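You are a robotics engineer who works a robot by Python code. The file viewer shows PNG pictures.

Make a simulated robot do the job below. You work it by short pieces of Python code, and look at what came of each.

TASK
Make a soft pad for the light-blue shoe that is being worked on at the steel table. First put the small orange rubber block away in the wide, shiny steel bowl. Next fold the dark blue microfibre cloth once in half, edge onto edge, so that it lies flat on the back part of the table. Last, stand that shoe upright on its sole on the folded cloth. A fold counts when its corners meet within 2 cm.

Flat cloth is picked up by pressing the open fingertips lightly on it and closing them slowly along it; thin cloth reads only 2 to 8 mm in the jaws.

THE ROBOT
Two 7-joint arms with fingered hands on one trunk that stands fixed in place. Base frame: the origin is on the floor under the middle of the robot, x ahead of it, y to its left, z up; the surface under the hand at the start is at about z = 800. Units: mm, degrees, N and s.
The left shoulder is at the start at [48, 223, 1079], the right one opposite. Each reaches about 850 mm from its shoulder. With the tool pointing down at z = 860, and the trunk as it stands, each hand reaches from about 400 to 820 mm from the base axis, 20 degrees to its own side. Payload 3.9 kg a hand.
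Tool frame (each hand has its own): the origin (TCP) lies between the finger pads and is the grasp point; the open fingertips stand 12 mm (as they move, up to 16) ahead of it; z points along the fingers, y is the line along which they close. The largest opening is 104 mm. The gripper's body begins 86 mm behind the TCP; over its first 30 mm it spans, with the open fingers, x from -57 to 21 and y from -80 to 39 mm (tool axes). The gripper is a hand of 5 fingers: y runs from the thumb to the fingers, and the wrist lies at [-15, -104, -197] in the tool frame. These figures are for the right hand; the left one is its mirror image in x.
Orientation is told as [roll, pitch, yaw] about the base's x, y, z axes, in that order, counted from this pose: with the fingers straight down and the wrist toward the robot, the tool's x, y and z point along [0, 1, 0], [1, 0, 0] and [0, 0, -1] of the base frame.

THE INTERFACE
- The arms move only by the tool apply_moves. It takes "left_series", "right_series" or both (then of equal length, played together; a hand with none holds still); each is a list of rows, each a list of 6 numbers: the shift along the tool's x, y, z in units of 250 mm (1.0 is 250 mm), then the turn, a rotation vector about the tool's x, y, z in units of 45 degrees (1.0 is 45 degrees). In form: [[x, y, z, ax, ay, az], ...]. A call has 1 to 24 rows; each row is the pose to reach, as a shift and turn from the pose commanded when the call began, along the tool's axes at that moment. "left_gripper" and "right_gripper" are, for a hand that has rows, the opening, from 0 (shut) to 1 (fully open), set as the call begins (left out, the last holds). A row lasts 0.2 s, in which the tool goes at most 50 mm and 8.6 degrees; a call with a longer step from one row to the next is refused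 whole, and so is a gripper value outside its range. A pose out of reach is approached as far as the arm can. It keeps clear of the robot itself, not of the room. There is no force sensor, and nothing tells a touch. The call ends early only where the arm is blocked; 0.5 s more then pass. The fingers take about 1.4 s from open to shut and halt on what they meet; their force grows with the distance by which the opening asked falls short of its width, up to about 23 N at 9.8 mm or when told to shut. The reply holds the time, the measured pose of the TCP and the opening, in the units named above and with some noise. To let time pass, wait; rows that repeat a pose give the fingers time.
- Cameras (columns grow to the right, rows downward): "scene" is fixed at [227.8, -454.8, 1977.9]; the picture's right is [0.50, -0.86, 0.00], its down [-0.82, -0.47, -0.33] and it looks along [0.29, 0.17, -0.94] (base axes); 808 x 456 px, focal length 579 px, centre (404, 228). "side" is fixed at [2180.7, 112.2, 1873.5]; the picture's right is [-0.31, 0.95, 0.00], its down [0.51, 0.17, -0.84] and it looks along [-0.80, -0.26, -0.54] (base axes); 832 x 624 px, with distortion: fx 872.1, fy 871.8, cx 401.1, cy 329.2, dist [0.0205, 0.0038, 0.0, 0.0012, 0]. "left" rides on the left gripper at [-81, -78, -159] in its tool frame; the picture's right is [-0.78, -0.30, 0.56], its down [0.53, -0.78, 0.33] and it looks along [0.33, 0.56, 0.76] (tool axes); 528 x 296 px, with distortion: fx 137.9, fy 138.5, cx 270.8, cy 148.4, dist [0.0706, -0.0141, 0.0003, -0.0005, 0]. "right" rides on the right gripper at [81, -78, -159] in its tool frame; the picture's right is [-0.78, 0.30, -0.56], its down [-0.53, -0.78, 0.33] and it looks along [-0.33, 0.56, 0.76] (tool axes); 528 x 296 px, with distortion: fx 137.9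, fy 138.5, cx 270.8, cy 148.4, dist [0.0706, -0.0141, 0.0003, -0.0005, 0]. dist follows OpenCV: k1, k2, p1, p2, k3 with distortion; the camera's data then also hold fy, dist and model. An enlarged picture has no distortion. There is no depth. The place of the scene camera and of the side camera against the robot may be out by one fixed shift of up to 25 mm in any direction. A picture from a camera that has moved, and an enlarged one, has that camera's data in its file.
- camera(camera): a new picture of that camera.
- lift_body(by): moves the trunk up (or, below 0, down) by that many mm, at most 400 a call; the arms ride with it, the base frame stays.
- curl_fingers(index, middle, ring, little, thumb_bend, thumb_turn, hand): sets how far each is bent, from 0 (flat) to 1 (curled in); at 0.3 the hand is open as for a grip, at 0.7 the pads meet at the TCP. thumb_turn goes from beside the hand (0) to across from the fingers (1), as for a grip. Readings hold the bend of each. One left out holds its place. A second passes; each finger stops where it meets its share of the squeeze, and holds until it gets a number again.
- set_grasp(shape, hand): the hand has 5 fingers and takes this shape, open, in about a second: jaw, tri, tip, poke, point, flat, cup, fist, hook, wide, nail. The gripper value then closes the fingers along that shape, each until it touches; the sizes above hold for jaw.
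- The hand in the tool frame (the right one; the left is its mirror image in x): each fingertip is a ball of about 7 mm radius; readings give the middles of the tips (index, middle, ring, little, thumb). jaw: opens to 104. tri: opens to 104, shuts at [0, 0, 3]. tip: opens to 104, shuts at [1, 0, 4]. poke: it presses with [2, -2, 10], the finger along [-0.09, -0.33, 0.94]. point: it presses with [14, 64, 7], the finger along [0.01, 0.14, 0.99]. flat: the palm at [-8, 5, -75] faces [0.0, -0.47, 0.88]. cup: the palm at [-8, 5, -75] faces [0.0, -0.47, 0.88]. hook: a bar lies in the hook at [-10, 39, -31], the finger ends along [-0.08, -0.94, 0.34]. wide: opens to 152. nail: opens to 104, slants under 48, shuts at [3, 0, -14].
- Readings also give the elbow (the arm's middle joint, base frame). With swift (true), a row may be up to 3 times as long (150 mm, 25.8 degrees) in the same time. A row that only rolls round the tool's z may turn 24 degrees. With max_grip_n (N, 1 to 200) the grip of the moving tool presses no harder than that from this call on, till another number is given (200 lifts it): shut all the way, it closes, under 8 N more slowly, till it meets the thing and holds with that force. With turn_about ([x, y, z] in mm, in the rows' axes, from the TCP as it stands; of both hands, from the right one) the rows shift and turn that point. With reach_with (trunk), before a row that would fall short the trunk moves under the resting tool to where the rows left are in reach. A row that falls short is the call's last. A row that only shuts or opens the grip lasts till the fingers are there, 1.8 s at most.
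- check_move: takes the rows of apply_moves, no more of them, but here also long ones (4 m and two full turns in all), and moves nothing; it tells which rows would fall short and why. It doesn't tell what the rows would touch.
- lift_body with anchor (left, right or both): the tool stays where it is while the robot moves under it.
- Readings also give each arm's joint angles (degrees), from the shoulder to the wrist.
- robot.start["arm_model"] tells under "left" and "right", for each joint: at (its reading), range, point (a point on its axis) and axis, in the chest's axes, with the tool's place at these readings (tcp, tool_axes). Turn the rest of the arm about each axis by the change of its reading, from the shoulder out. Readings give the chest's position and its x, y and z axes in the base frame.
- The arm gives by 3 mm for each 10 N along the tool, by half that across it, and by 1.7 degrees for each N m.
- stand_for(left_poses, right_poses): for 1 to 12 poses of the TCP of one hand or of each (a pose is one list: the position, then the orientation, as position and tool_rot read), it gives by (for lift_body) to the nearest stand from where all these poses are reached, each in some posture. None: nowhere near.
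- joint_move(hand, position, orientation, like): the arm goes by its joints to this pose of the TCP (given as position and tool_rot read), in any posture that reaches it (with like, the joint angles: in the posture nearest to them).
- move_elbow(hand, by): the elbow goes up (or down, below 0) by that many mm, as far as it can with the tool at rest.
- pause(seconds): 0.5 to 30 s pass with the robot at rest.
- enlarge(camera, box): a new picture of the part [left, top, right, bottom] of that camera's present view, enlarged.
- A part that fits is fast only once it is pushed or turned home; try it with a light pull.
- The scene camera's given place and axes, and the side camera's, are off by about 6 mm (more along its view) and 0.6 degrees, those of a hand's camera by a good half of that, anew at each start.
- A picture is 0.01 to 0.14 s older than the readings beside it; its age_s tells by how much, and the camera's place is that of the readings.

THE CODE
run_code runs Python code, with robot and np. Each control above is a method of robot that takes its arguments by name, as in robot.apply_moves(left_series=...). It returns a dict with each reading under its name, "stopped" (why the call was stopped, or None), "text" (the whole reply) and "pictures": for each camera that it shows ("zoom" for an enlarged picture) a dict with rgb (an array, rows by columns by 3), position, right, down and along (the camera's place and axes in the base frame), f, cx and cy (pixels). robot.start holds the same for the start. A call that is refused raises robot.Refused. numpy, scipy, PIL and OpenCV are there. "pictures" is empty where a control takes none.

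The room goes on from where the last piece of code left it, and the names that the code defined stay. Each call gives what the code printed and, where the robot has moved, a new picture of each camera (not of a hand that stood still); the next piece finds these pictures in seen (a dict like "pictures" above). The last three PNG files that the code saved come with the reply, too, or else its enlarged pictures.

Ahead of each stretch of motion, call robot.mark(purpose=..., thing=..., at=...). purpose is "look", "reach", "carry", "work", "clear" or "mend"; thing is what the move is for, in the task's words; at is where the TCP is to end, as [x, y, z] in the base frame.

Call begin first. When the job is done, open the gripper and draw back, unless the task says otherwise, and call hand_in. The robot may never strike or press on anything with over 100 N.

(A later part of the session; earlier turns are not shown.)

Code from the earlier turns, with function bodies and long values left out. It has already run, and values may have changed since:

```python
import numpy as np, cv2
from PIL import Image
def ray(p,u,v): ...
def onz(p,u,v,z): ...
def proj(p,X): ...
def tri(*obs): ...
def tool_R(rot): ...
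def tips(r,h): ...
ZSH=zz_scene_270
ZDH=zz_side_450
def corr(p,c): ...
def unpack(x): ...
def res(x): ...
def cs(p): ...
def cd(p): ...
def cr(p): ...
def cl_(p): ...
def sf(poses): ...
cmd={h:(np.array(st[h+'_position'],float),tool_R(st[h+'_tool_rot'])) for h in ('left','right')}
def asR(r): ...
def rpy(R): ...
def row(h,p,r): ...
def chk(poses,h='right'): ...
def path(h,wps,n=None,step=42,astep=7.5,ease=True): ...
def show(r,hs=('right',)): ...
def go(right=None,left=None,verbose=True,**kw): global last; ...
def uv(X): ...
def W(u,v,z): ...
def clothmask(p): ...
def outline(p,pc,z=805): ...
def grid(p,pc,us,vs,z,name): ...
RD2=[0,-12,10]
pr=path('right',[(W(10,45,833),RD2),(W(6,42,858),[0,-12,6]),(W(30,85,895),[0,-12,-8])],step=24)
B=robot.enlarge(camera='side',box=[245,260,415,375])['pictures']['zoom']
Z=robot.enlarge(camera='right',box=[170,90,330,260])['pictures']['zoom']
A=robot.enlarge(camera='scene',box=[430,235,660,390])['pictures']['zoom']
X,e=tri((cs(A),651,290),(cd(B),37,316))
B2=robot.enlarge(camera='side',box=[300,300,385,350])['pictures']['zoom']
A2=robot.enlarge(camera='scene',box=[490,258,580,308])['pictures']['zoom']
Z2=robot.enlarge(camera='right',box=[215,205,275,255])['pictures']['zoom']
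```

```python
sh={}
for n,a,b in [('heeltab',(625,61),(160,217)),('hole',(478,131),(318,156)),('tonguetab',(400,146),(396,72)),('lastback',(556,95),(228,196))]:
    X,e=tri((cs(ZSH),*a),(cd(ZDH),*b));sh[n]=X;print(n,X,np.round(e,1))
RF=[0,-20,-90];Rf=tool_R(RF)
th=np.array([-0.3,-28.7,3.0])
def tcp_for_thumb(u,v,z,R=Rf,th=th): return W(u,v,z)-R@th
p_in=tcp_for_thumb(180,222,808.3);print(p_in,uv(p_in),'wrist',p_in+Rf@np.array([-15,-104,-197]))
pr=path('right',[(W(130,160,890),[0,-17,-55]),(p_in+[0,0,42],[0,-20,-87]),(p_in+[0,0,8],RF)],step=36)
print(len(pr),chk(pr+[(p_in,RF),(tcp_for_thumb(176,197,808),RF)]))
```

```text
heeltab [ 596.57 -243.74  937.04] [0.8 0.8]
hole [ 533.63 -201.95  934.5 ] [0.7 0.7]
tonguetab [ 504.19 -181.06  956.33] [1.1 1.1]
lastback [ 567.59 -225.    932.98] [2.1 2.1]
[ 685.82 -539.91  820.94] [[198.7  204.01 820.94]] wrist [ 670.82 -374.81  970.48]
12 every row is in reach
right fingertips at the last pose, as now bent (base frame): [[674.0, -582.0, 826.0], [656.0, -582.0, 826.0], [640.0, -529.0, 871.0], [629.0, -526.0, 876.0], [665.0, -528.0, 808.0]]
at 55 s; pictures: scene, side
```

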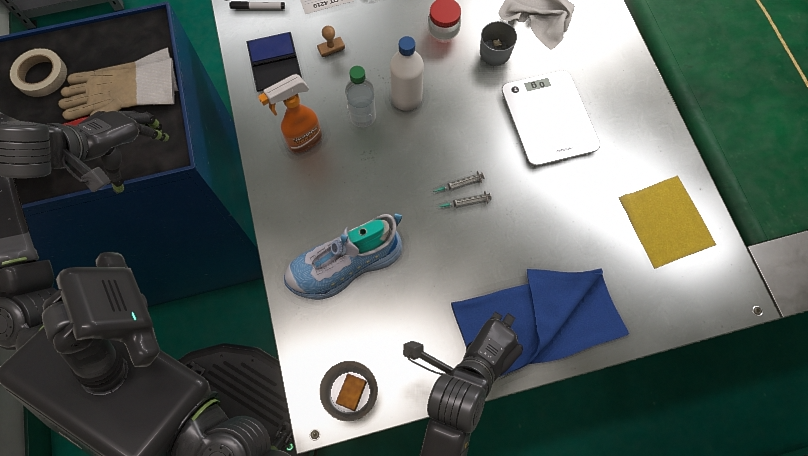

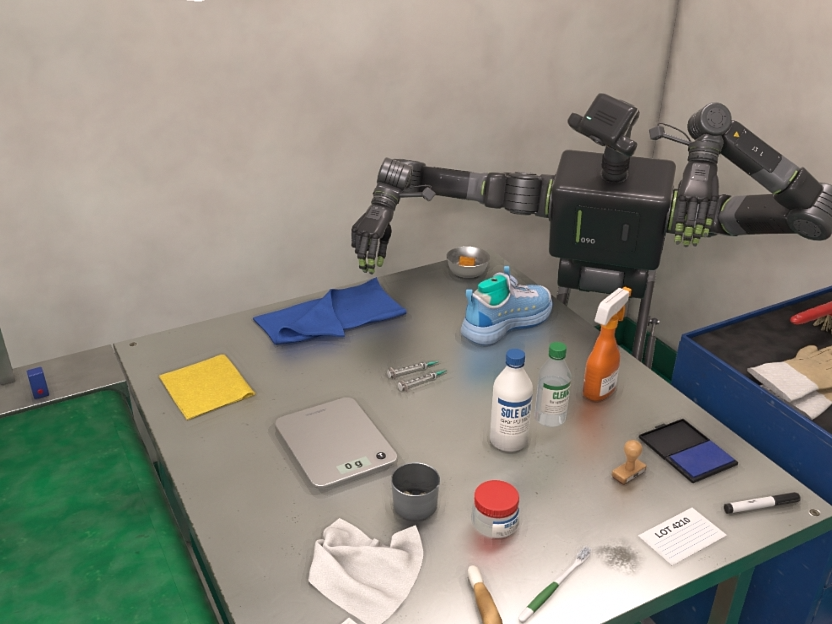

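```python
RF=[0,-28,-90];Rf=tool_R(RF)
def tcp_for_thumb(u,v,z,R=Rf,th=th): return W(u,v,z)-R@th
p_in=tcp_for_thumb(180,224,808.3)
pr=path('right',[(W(130,160,895),[0,-20,-55]),(p_in+[0,0,42],[0,-27,-87]),(p_in+[0,0,6],RF)],step=36)
t=chk(pr+[(p_in,RF),(tcp_for_thumb(176,197,808),RF)]);print(len(pr),t[:200])
if t.startswith('every'):
    robot.mark(purpose='reach',thing='far corner of the dark blue microfibre cloth',at=[float(a) for a in tcp_for_thumb(176,197,808)])
    r=go(right=pr)
    print(uv(np.array(r['right_position'])));print(uv(tips(r,'right')))
    B2=robot.enlarge(camera='side',box=[300,290,400,360])['pictures']['zoom']
    Z=robot.enlarge(camera='right',box=[215,135,315,235])['pictures']['zoom']
```

```text
12 every row is in reach
right fingertips at the last pose, as now bent (base frame): [[674.0, -579.0, 833.0], [656.0, -579.0, 833.0], [640.0, -520.0, 870.0], [629.0, -516.0, 875.0], [665.0, -528.0, 808.
t 57.8 stopped None
right pos [687.2, -536.2, 830.1] rot [-0.3, -27.8, -90.2] w 42.7 | cmd [ 687.24 -536.5   830.42] [  0. -28. -90.]
  bend [0.54, 0.54, 0.95, 0.96, 0.53, 1.0] joints [111.4, 36.1, -97.9, 49.5, 32.2, -101.1, 97.9] elbow [371.1, -399.7, 974.1]
[[197.02 207.6  830.1 ]]
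[[222.36 195.54 839.48]
 [209.71 182.03 839.54]
 [156.31 213.03 876.52]
 [145.81 207.57 881.24]
 [180.58 225.15 813.92]]
at 58 s; pictures: scene, right, side, 237_zoom.png, 238_zoom.png
```

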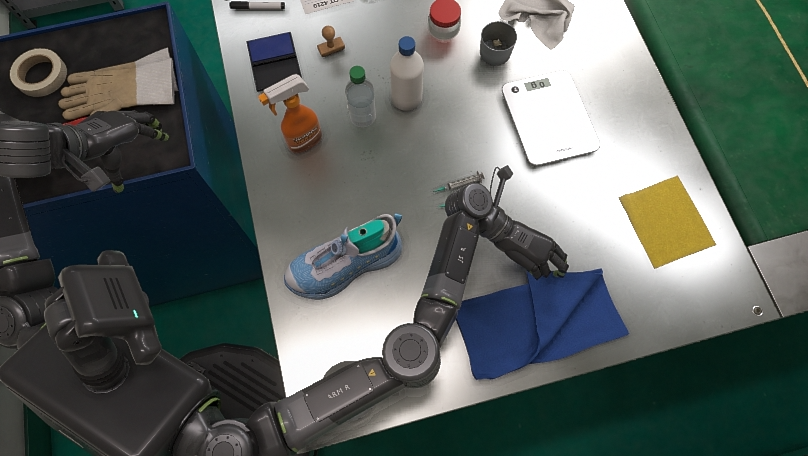

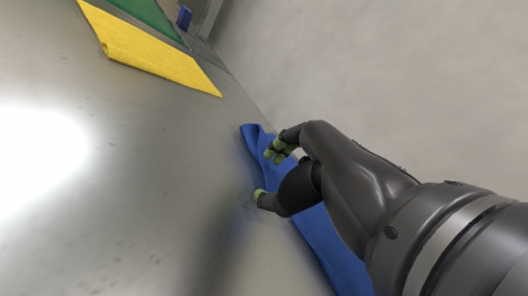

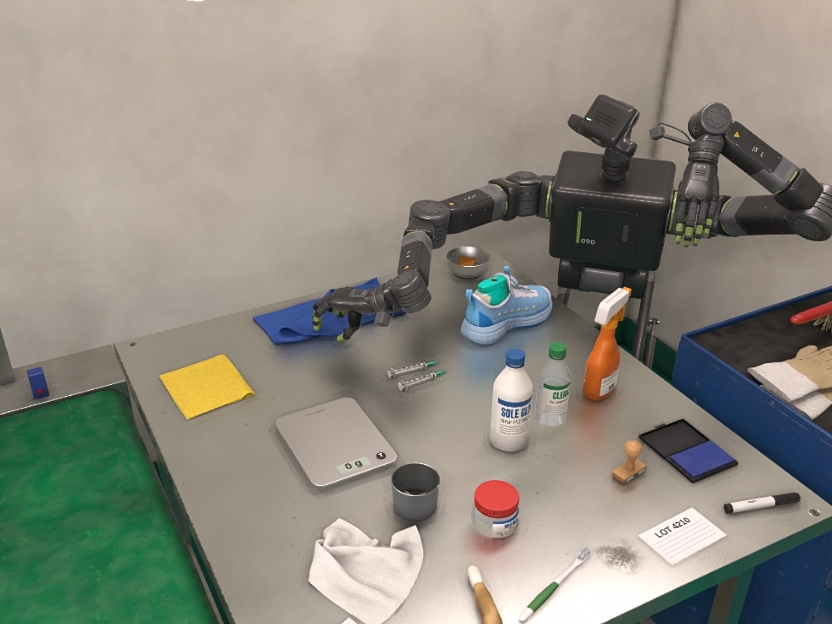

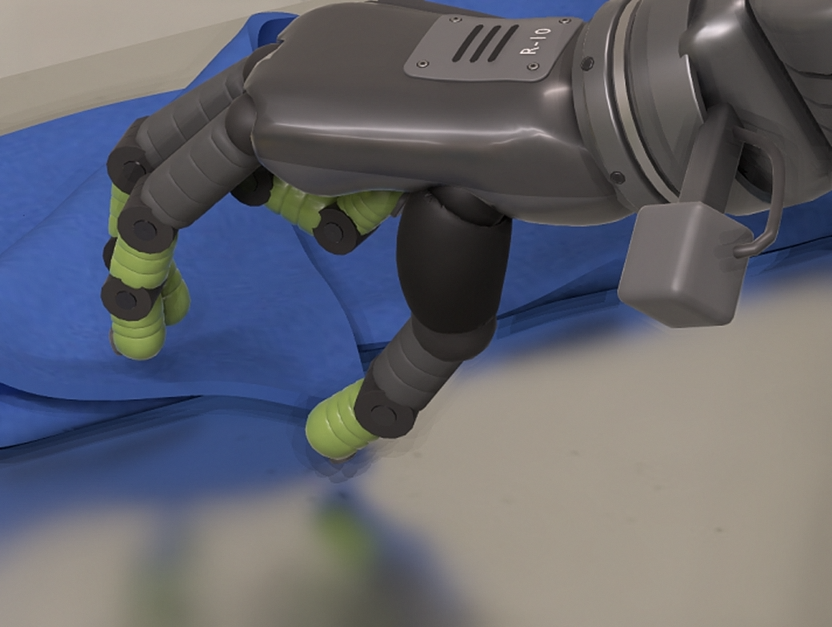

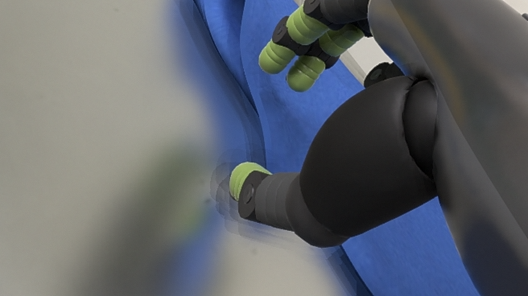

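```python
pr=[(tcp_for_thumb(*q),Rf) for q in [(175,222,809),(176,217,808),(179,210,808),(181,203,808),(183,197,808)]]
r=go(right=pr)
print(uv(np.array(r['right_position'])));print(uv(tips(r,'right')))
B2=robot.enlarge(camera='side',box=[300,295,380,355])['pictures']['zoom']
Z=robot.enlarge(camera='right',box=[215,135,315,235])['pictures']['zoom']
```

```text
t 59.3 stopped None
right pos [670.8, -557.3, 825.0] rot [-0.2, -27.5, -90.1] w 40.6 | cmd [ 670.11 -557.58  824.12] [ -0. -28. -90.]
  bend [0.54, 0.54, 0.95, 0.96, 0.55, 1.0] joints [110.9, 41.3, -97.2, 55.1, 31.5, -101.2, 98.5] elbow [357.0, -423.1, 966.2]
[[200.55 181.11 825.  ]]
[[225.94 169.07 834.26]
 [213.33 155.53 834.28]
 [159.95 186.21 871.56]
 [149.47 180.71 876.27]
 [184.96 198.04 808.74]]
at 59 s; pictures: scene, right, side, 241_zoom.png, 242_zoom.png
```

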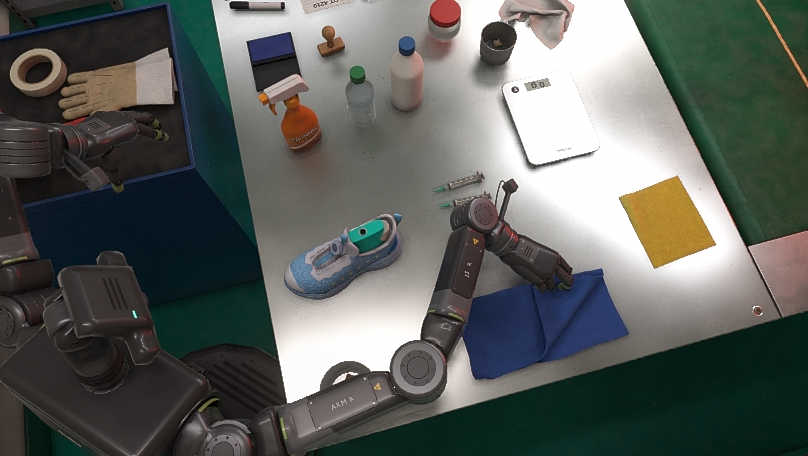

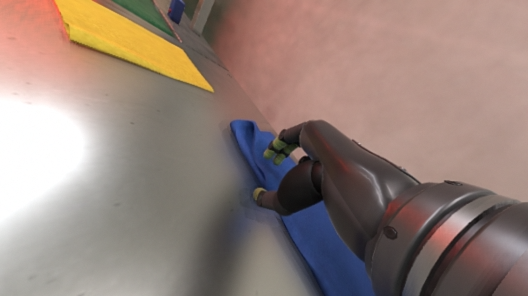

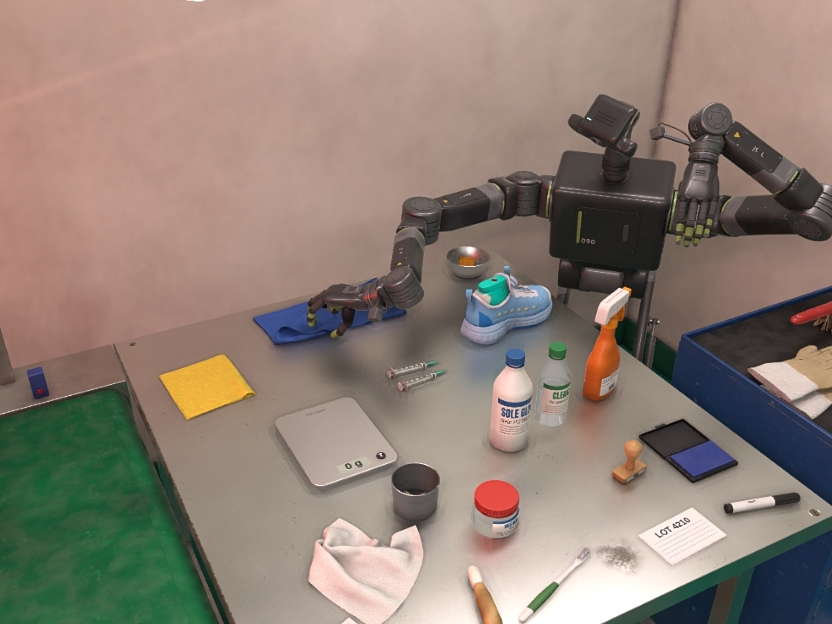

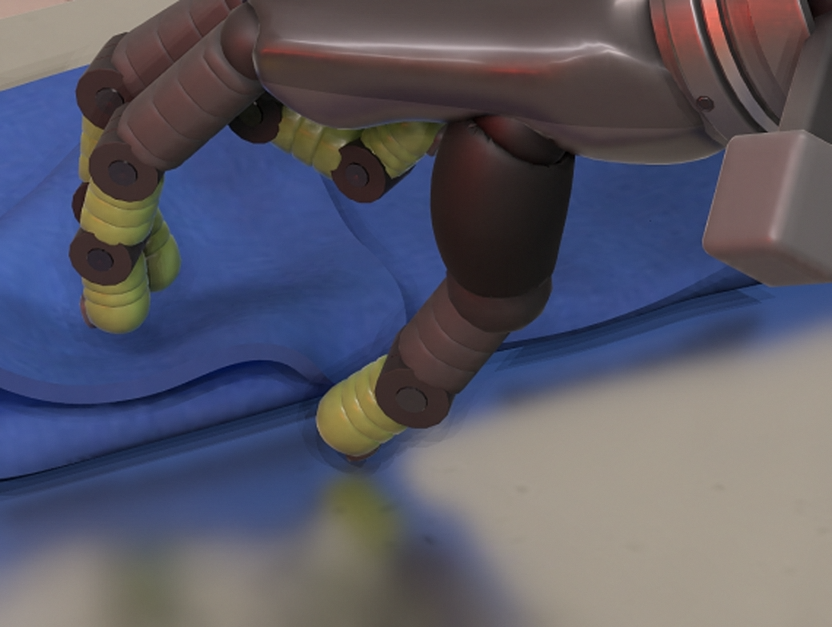

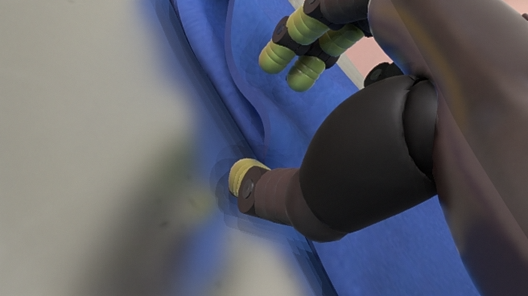

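```python
B2=robot.enlarge(camera='side',box=[305,310,355,347])['pictures']['zoom']
A2=robot.enlarge(camera='scene',box=[515,255,605,310])['pictures']['zoom']
Z2=robot.enlarge(camera='right',box=[240,155,290,210])['pictures']['zoom']
grid(B2,cd(B2),range(150,260,20),range(170,220,20),801,'g1.png')
grid(A2,cs(A2),range(150,280,20),range(130,220,20),818,'g2.png')
Image.fromarray(Z2['rgb']).resize((1056,592),Image.LANCZOS).save('g3.png')
```

```text
at 59 s; pictures: g1.png, g2.png, g3.png
```

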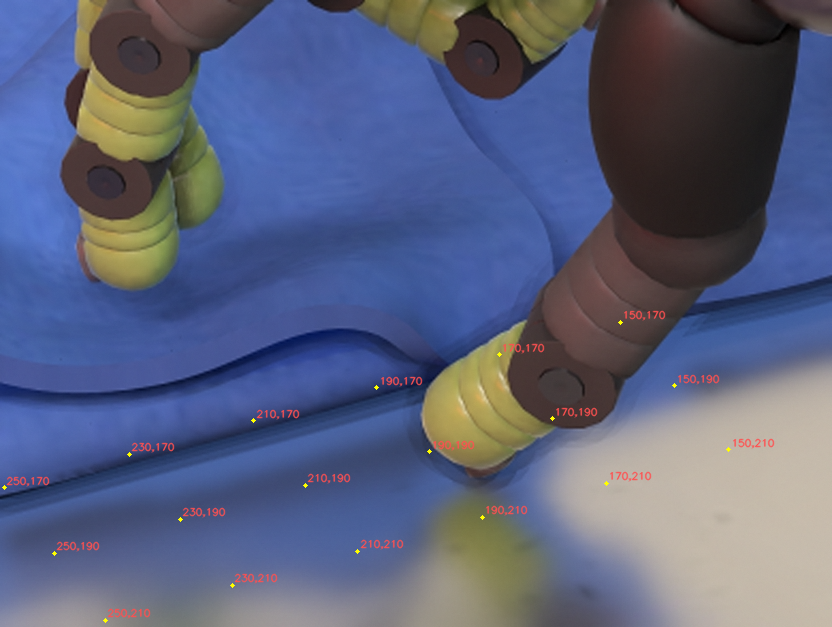

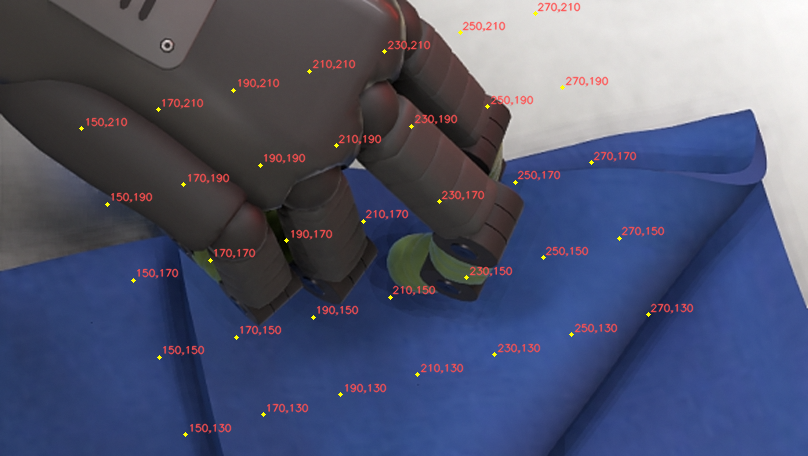

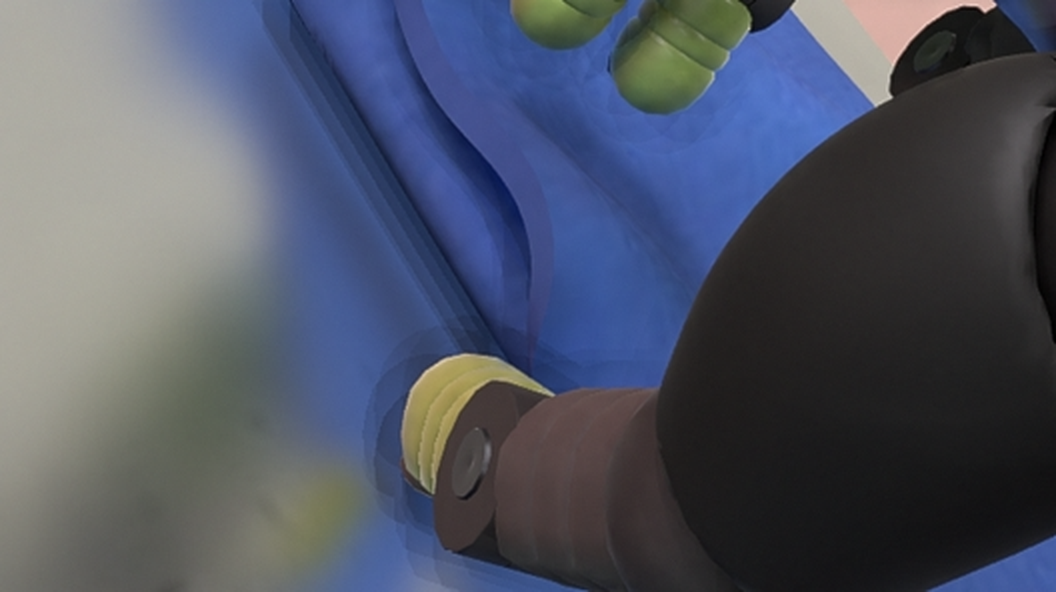

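```python
pr=[(tcp_for_thumb(*q),Rf) for q in [(189,195,808),(195,191,808),(199,186,808)]]
r=go(right=pr)
print(uv(np.array(r['right_position'])));print(uv(tips(r,'right')))
B2=robot.enlarge(camera='side',box=[295,303,359,351])['pictures']['zoom']
Z2=robot.enlarge(camera='right',box=[235,150,295,215])['pictures']['zoom']
```

```text
t 60.5 stopped None
right pos [673.4, -575.0, 825.5] rot [0.0, -27.6, -90.0] w 43.0 | cmd [ 673.5  -576.7   824.12] [ -0. -28. -90.]
  bend [0.54, 0.54, 0.95, 0.96, 0.53, 1.0] joints [110.6, 41.3, -96.9, 51.6, 30.8, -98.1, 96.8] elbow [353.2, -422.7, 968.0]
[[214.98 170.54 825.5 ]]
[[240.38 158.58 834.83]
 [227.82 144.99 834.8 ]
 [174.21 175.47 871.92]
 [163.74 169.92 876.6 ]
 [197.44 188.38 809.04]]
at 60 s; pictures: scene, right, side, 248_zoom.png, 249_zoom.png
```

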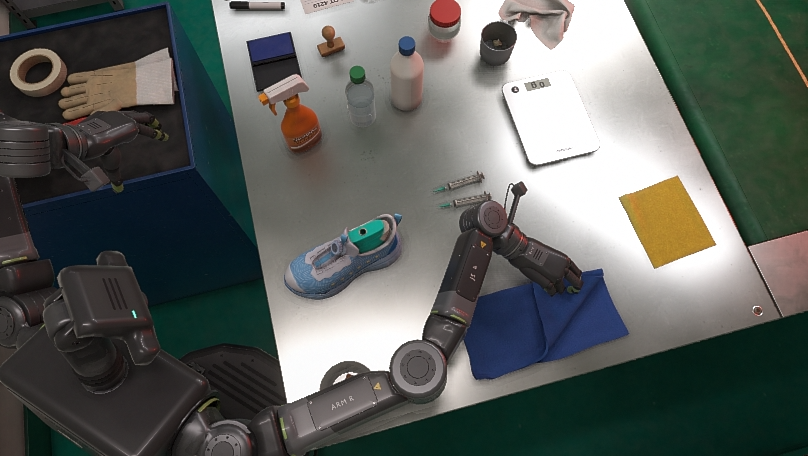

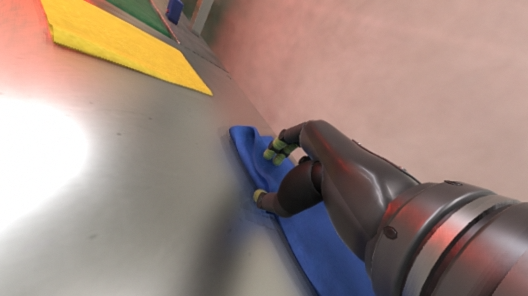

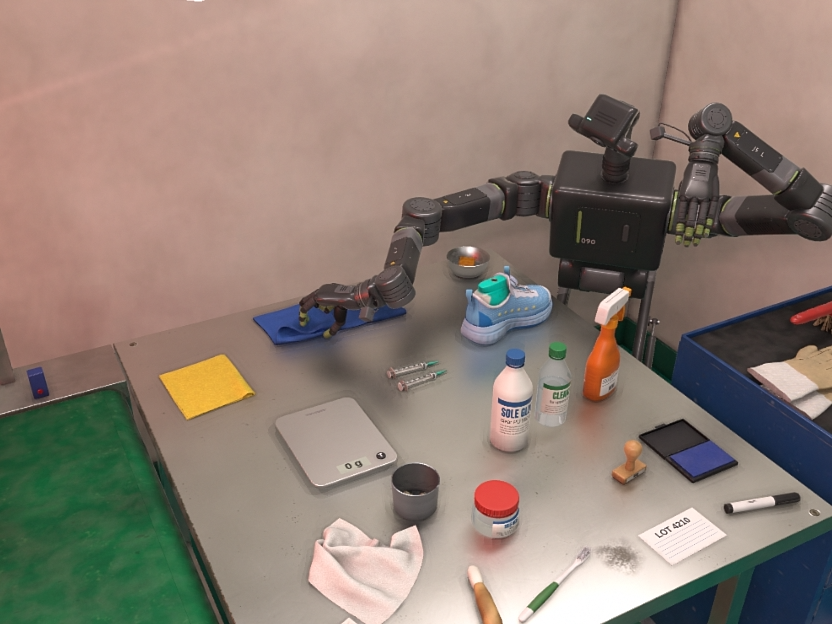

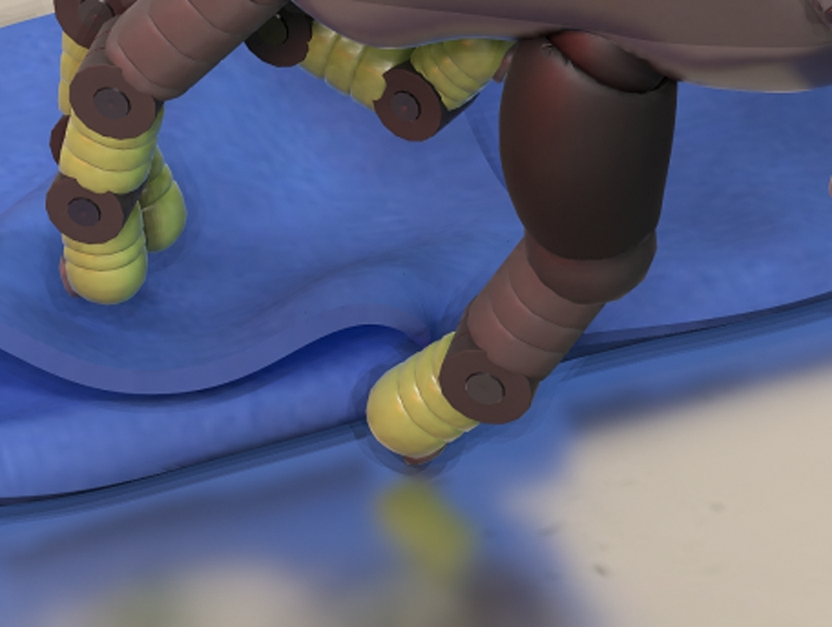

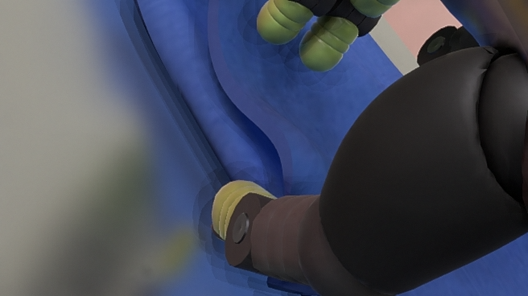

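```python
A2=robot.enlarge(camera='scene',box=[515,255,615,320])['pictures']['zoom']
B3=robot.enlarge(camera='side',box=[262,290,372,355])['pictures']['zoom']
grid(A2,cs(A2),range(150,320,20),range(110,220,20),815,'g2.png')
grid(B3,cd(B3),range(150,330,20),range(170,220,20),801,'g1.png')
# side edge of the turned-back corner, from the hand camera and the side camera
def epi(pa,a,pb,curve):
    best=None
    cv=np.array(curve,float);t=np.linspace(0,len(cv)-1,200);cc=np.c_[np.interp(t,range(len(cv)),cv[:,0]),np.interp(t,range(len(cv)),cv[:,1])]
    for c in cc:
        X,e=tri((pa,*a),(pb,*c))
        if best is None or e[0]<best[1]:best=(X,e[0])
    return best
curve=[(0,335),(60,362),(120,378),(170,378),(230,360),(290,330),(340,308),(380,303),(410,315),(435,335)]
for a in [(219,10),(220,50),(240,85),(270,112),(288,145),(291,175),(288,192)]:
    X,e=epi(cr(Z2),a,cd(B2),curve);print(a,uv(X),round(e,2))
```

```text
(219, 10) [[257.73 163.84 826.5 ]] 0.05
(220, 50) [[246.54 166.17 820.  ]] 0.04
(240, 85) [[217.92 206.8  847.99]] 0.01
(270, 112) [[234.29 118.51 790.75]] 0.0
(288, 145) [[224.25  98.34 775.52]] 0.04
(291, 175) [[198.98 181.46 828.39]] 0.04
(288, 192) [[195.62 184.16 826.51]] 0.04
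at 60 s; pictures: g2.png, g1.png
```

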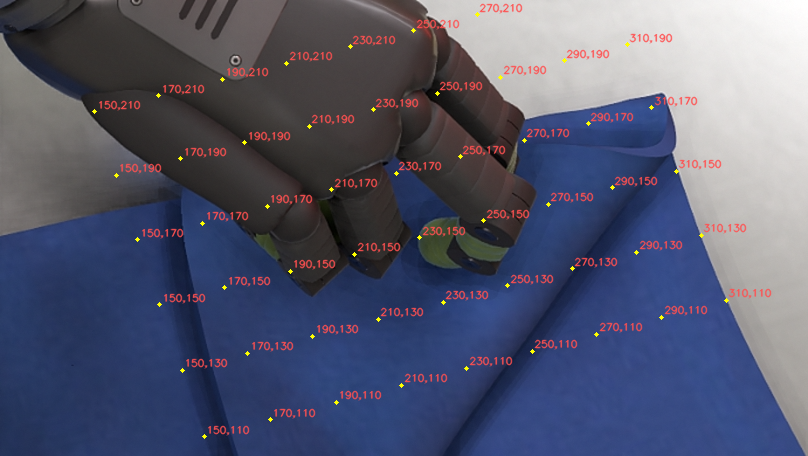

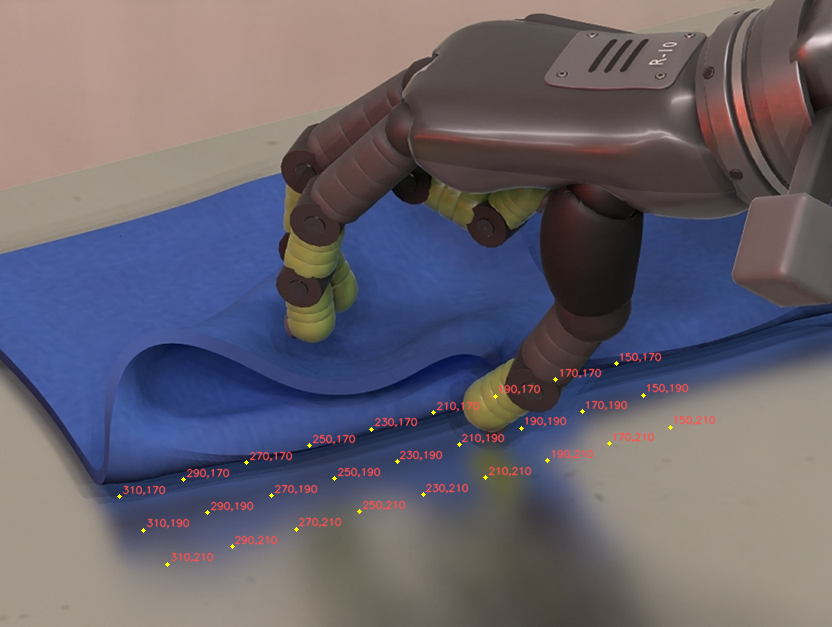

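```python
robot.mark(purpose='mend',thing='far corner of the dark blue microfibre cloth',at=[float(a) for a in tcp_for_thumb(168,226,810)])
pr=[(tcp_for_thumb(*q),Rf) for q in [(193,194,808.5),(185,205,809),(176,217,809.5),(168,226,810)]]
r=go(right=pr)
print(uv(tips(r,'right')))
A2=robot.enlarge(camera='scene',box=[500,245,600,310])['pictures']['zoom']
B2=robot.enlarge(camera='side',box=[303,305,367,353])['pictures']['zoom']
Z2=robot.enlarge(camera='right',box=[235,150,305,225])['pictures']['zoom']
grid(A2,cs(A2),range(130,280,20),range(130,240,20),815,'g2.png')
grid(B2,cd(B2),range(130,260,20),range(170,240,20),801,'g1.png')
Image.fromarray(Z2['rgb']).save('g3.png')
```

```text
t 61.7 stopped None
right pos [680.3, -526.0, 826.6] rot [0.0, -27.9, -90.2] w 41.9 | cmd [ 680.25 -526.54  826.12] [ -0. -28. -90.]
  bend [0.54, 0.54, 0.95, 0.96, 0.54, 1.0] joints [111.1, 37.7, -97.7, 54.6, 32.2, -103.7, 100.2] elbow [366.3, -407.5, 968.9]
[[210.23 197.83 836.07]
 [197.62 184.28 836.04]
 [143.98 215.07 872.85]
 [133.47 209.58 877.51]
 [167.49 227.68 810.  ]]
at 62 s; pictures: scene, right, side, g2.png, g1.png, g3.png
```

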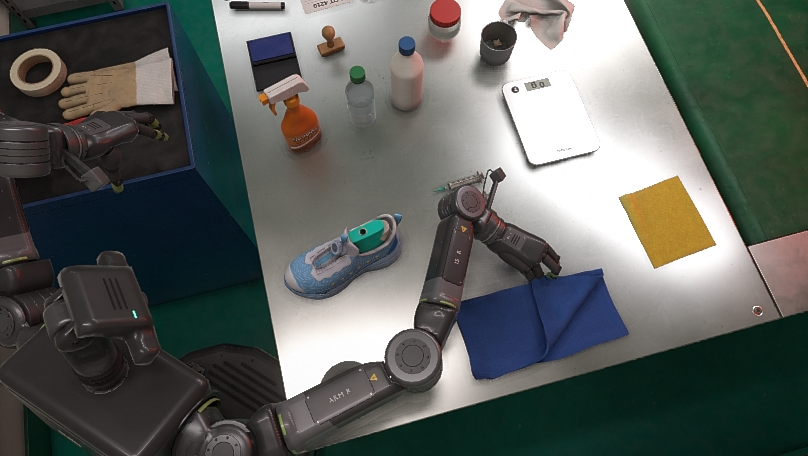

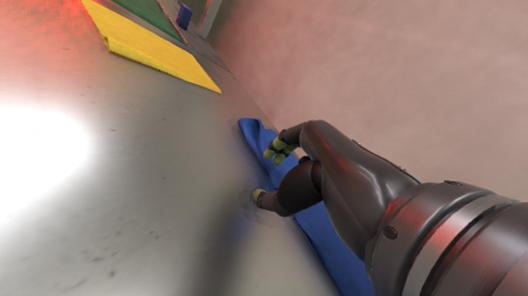

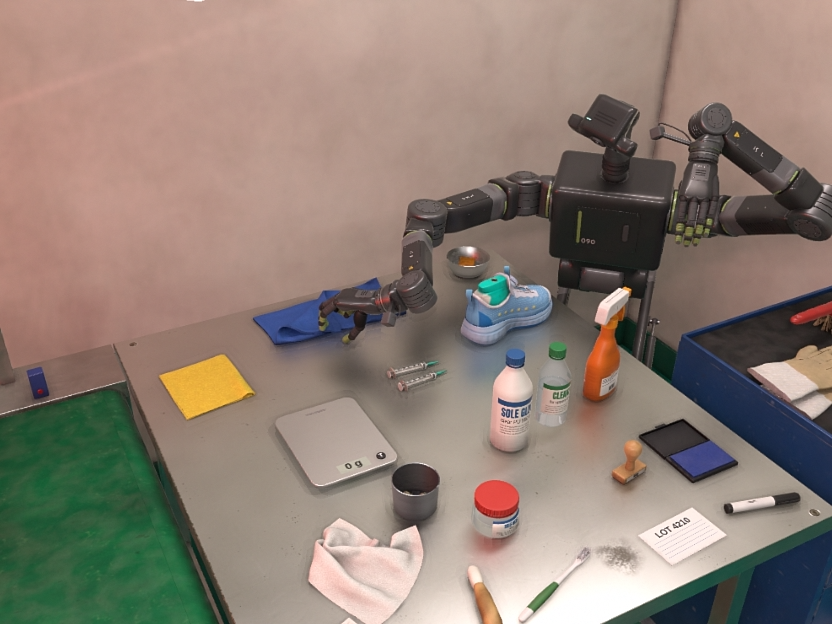

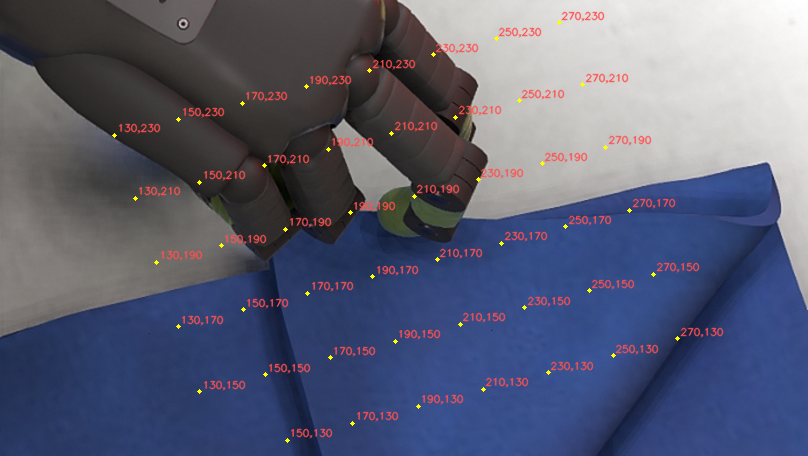

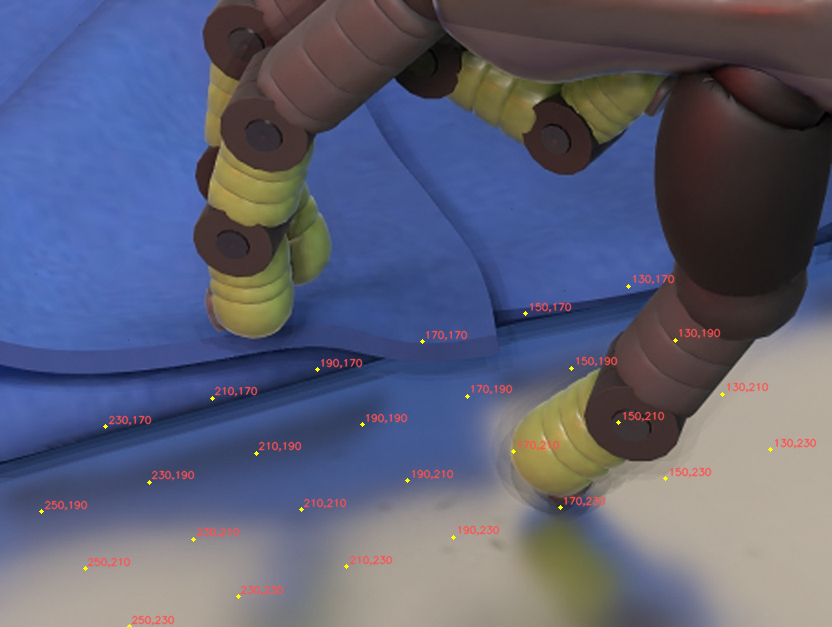

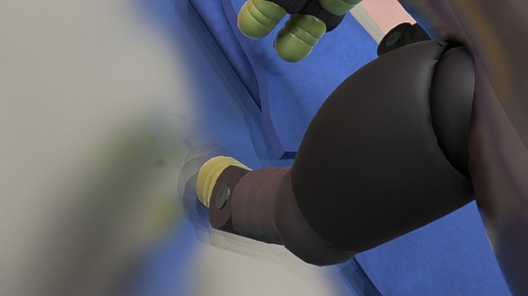

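```python
print('tip',[ (uv(X),e) for X,e in [tri((cr(Z2),283,153),(cd(B2),497,338))]], [uv(onz(cd(B2),497,338,z)) for z in (810,813,816)])
def fy(g): return 7.5+52*g
def tcp_for_fing(u,v,z,R,g): return W(u,v,z)-R@np.array([0,fy(g),3.8])
YF=-101.5
Ra=tool_R([0,-19,YF+2]);Rb=tool_R([0,-8,YF])
pr=path('right',[(tcp_for_fing(193,157,833,Ra,0.5),Ra),(tcp_for_fing(193,155,819,Rb,0.5),Rb)],step=14,astep=5)
t=chk(pr);print(len(pr),t[:200])
for p,R in pr: print(uv(p+R@np.array([0,33.5,3.8])),uv(p+R@np.array([0,-33.5,3])))
if t.startswith('every'):
    robot.mark(purpose='reach',thing='far corner of the dark blue microfibre cloth',at=[float(a) for a in pr[-1][0]])
    r=go(right=pr,right_gripper=0.5)
    print(uv(tips(r,'right')))
    B2=robot.enlarge(camera='side',box=[303,300,367,348])['pictures']['zoom']
    Z2=robot.enlarge(camera='right',box=[235,140,305,225])['pictures']['zoom']
```

```text
tip [(array([[167.27, 198.27, 817.52]]), [0.475941025437903, 0.47594102543762323])] [array([[163.01, 188.13, 810.  ]]), array([[164.81, 192.51, 813.  ]]), array([[166.6 , 196.89, 816.  ]])]
6 every row is in reach
right fingertips at the last pose, as now bent (base frame): [[657.0, -567.0, 818.0], [639.0, -563.0, 818.0], [632.0, -518.0, 872.0], [622.0, -514.0, 878.0], [659.0, -509.0, 811.
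[[203.52 178.68 837.48]] [[161.91 222.57 808.63]]
[[196.49 164.1  835.3 ]] [[156.83 211.99 810.34]]
[[193.01 156.97 832.93]] [[155.66 208.51 811.99]]
[[193.2  155.76 827.57]] [[155.79 209.25 812.47]]
[[193.12 155.17 821.86]] [[155.87 209.84 811.22]]
[[193. 155. 819.]] [[155.89 210.13 810.47]]
t 63.4 stopped None
right pos [655.3, -536.9, 817.6] rot [0.0, -8.0, -101.8] w 52.3 | cmd [ 653.62 -537.21  818.1 ] [   0.    -8.  -101.5]
  bend [0.5, 0.5, 0.95, 0.96, 0.5, 1.0] joints [111.1, 39.3, -86.9, 44.9, 43.6, -106.1, 98.6] elbow [362.6, -415.2, 972.6]
[[200.71 161.48 817.52]
 [185.85 151.31 818.77]
 [145.9  183.   872.24]
 [135.5  178.24 877.84]
 [157.42 211.73 809.49]]
at 63 s; pictures: scene, right, side, 260_zoom.png, 261_zoom.png
```

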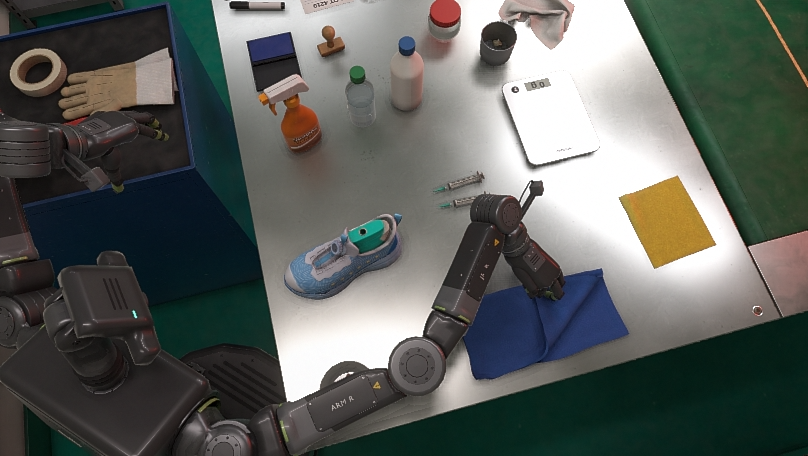

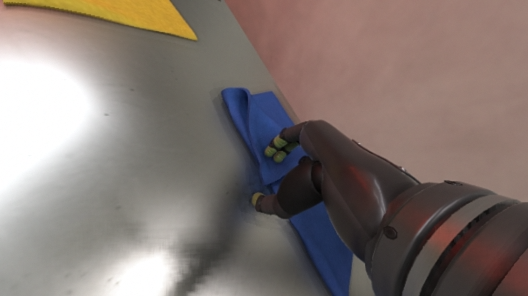

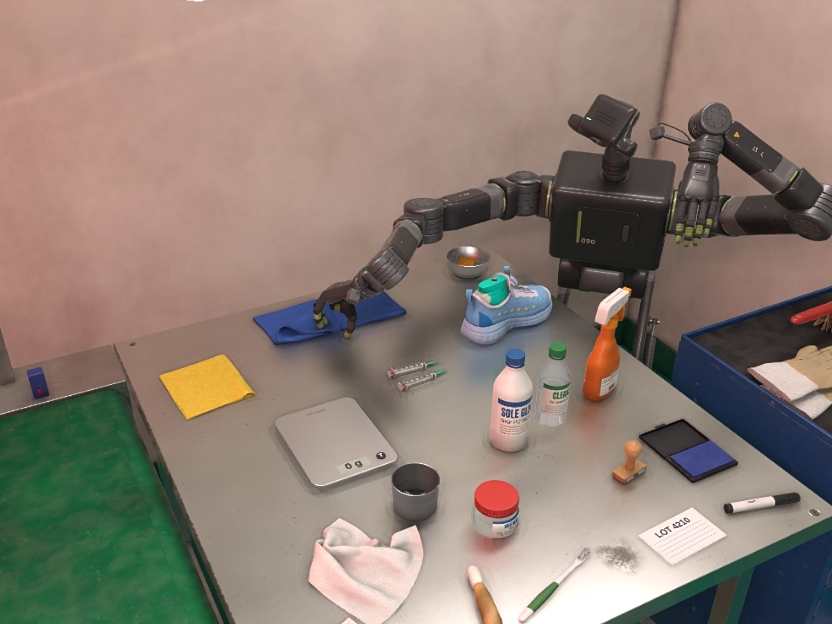

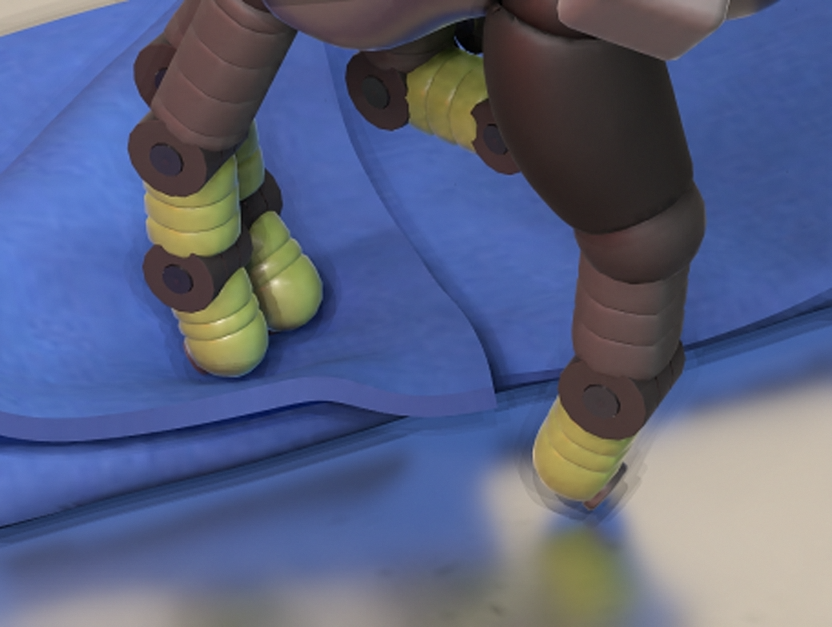

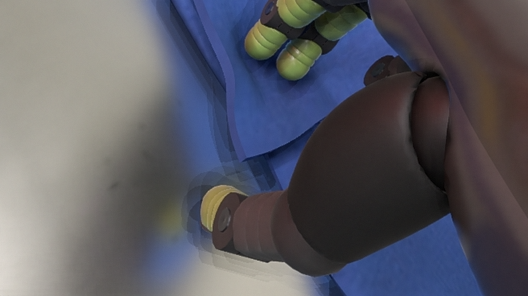

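```python
X,e=tri((cr(Z2),243,157),(cd(B2),495,392));print('tip',uv(X),e)
robot.mark(purpose='work',thing='far corner of the dark blue microfibre cloth',at=[float(a) for a in W(188,163,823)])
R1=tool_R([0,-7,YF]);R2=tool_R([0,0,YF]);R3=tool_R([0,3,YF])
print(chk([(tcp_for_fing(193,155,819,R1,0.34),R1),(tcp_for_fing(193,155,819,R2,0.2),R2),(tcp_for_fing(193,155,819.5,R3,0.0),R3)])[:100])
r=go(right=[(tcp_for_fing(193,155,819,R1,0.34),R1)],right_gripper=0.34);print(uv(tips(r,'right')))
r=go(right=[(tcp_for_fing(193,155,819,R2,0.2),R2)],right_gripper=0.2);print(uv(tips(r,'right')))
B2=robot.enlarge(camera='side',box=[303,300,367,348])['pictures']['zoom']
Z2=robot.enlarge(camera='right',box=[235,140,305,225])['pictures']['zoom']
```

```text
tip [[169.64 199.68 821.43]] [1.5986253969105801, 1.598625396910637]
every row is in reach
right fingertips at the last pose, as now bent (base frame): [[650.0, -597.0, 
t 64.3 stopped None
right pos [652.6, -545.4, 819.1] rot [0.0, -7.0, -101.7] w 36.3 | cmd [ 651.97 -545.3   819.7 ] [   0.    -7.  -101.5]
  bend [0.57, 0.57, 0.96, 0.96, 0.57, 1.0] joints [111.3, 40.1, -86.4, 44.5, 43.8, -105.4, 97.5] elbow [357.6, -419.1, 974.0]
[[200.33 161.04 817.88]
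 [185.54 151.3  818.87]
 [150.6  174.27 873.99]
 [140.26 169.4  879.63]
 [167.56 195.87 814.71]]
t 65.2 stopped None
right pos [650.7, -551.9, 822.0] rot [0.1, 0.3, -101.7] w 17.3 | cmd [ 650.47 -552.7   822.8 ] [   0.     0.  -101.5]
  bend [0.69, 0.69, 1.0, 1.0, 0.65, 1.0] joints [112.1, 41.2, -82.9, 40.9, 47.4, -103.6, 93.7] elbow [353.1, -422.4, 978.9]
[[195.47 166.44 820.06]
 [181.69 156.64 819.23]
 [158.74 161.45 886.59]
 [148.49 156.62 890.88]
 [179.18 177.31 822.04]]
at 66 s; pictures: scene, right, side, 266_zoom.png, 267_zoom.png
```

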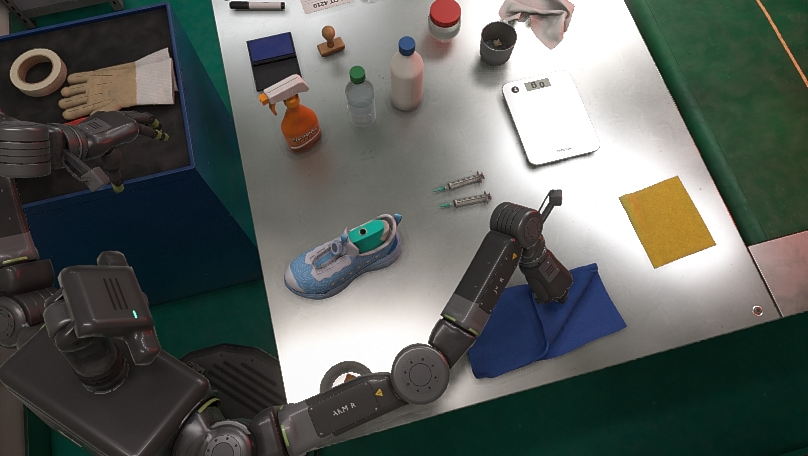

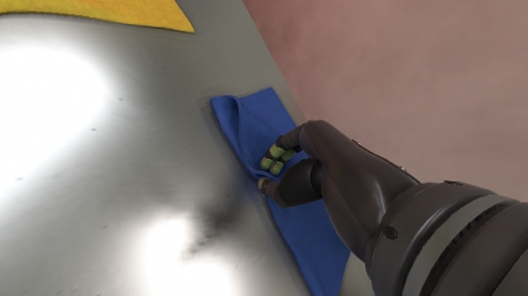

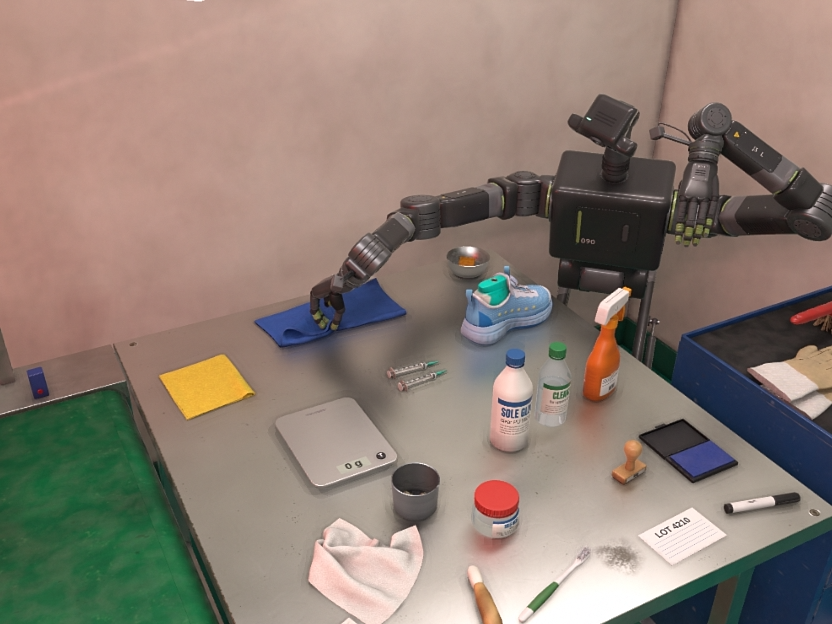

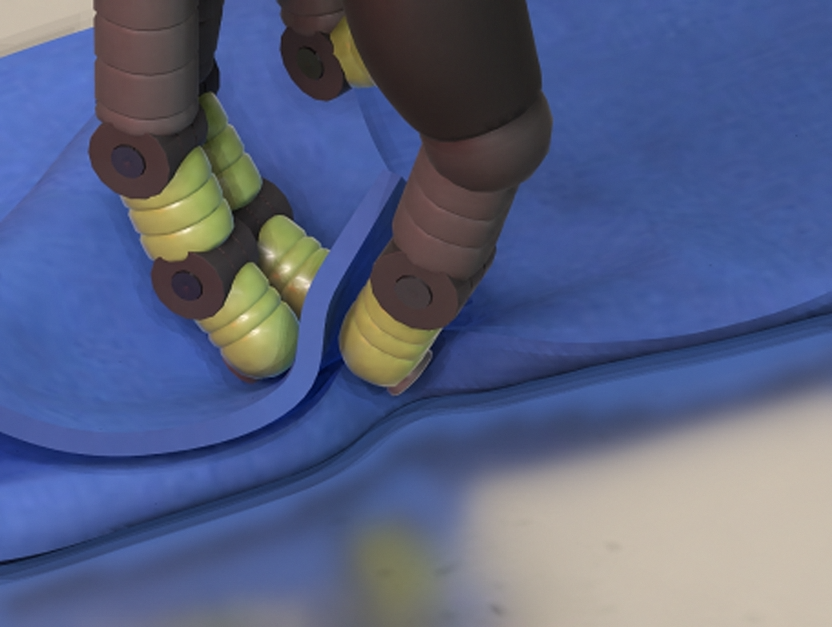

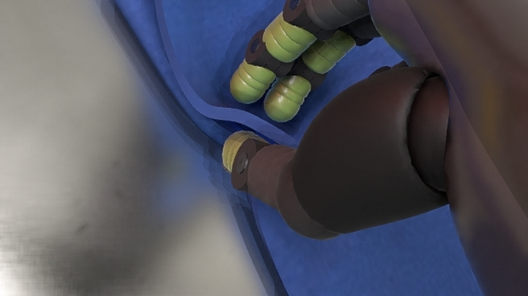

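```python
p,R=cmd['right']
r=go(right=[(p+[0,0,3],R)],right_gripper=0.0)
r=go(right=[cmd['right']],verbose=False);print(r['right_gripper_width'],uv(tips(r,'right')))
pr=path('right',[(W(190,165,842),[0,-3,YF+1]),(W(205,155,868),[0,-9,-97])],step=16)
r=go(right=pr)
B=robot.enlarge(camera='side',box=[245,260,415,375])['pictures']['zoom']
Z=robot.enlarge(camera='right',box=[190,80,330,240])['pictures']['zoom']
A=robot.enlarge(camera='scene',box=[430,235,660,390])['pictures']['zoom']
```

```text
t 66.4 stopped None
right pos [650.4, -552.9, 824.6] rot [0.1, 0.2, -101.7] w 9.5 | cmd [ 650.47 -552.7   825.8 ] [   0.     0.  -101.5]
  bend [0.7, 0.71, 1.0, 1.0, 0.68, 1.0] joints [112.4, 41.2, -82.9, 40.7, 47.2, -103.8, 93.4] elbow [354.6, -425.1, 980.4]
3.3 [[194.76 167.65 821.89]
 [181.37 159.79 821.96]
 [160.27 160.2  889.07]
 [149.24 153.29 895.55]
 [181.89 174.67 823.92]]
t 68.9 stopped None
right pos [654.7, -578.5, 867.5] rot [-0.1, -8.7, -97.2] w 1.4 | cmd [ 655.32 -578.79  868.  ] [  0.  -9. -97.]
  bend [0.7, 0.71, 1.0, 1.0, 0.7, 1.0] joints [116.6, 40.1, -89.1, 39.3, 42.5, -101.2, 87.5] elbow [354.2, -418.5, 1001.1]
at 69 s; pictures: scene, right, side, 272_zoom.png, 273_zoom.png, 274_zoom.png
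```

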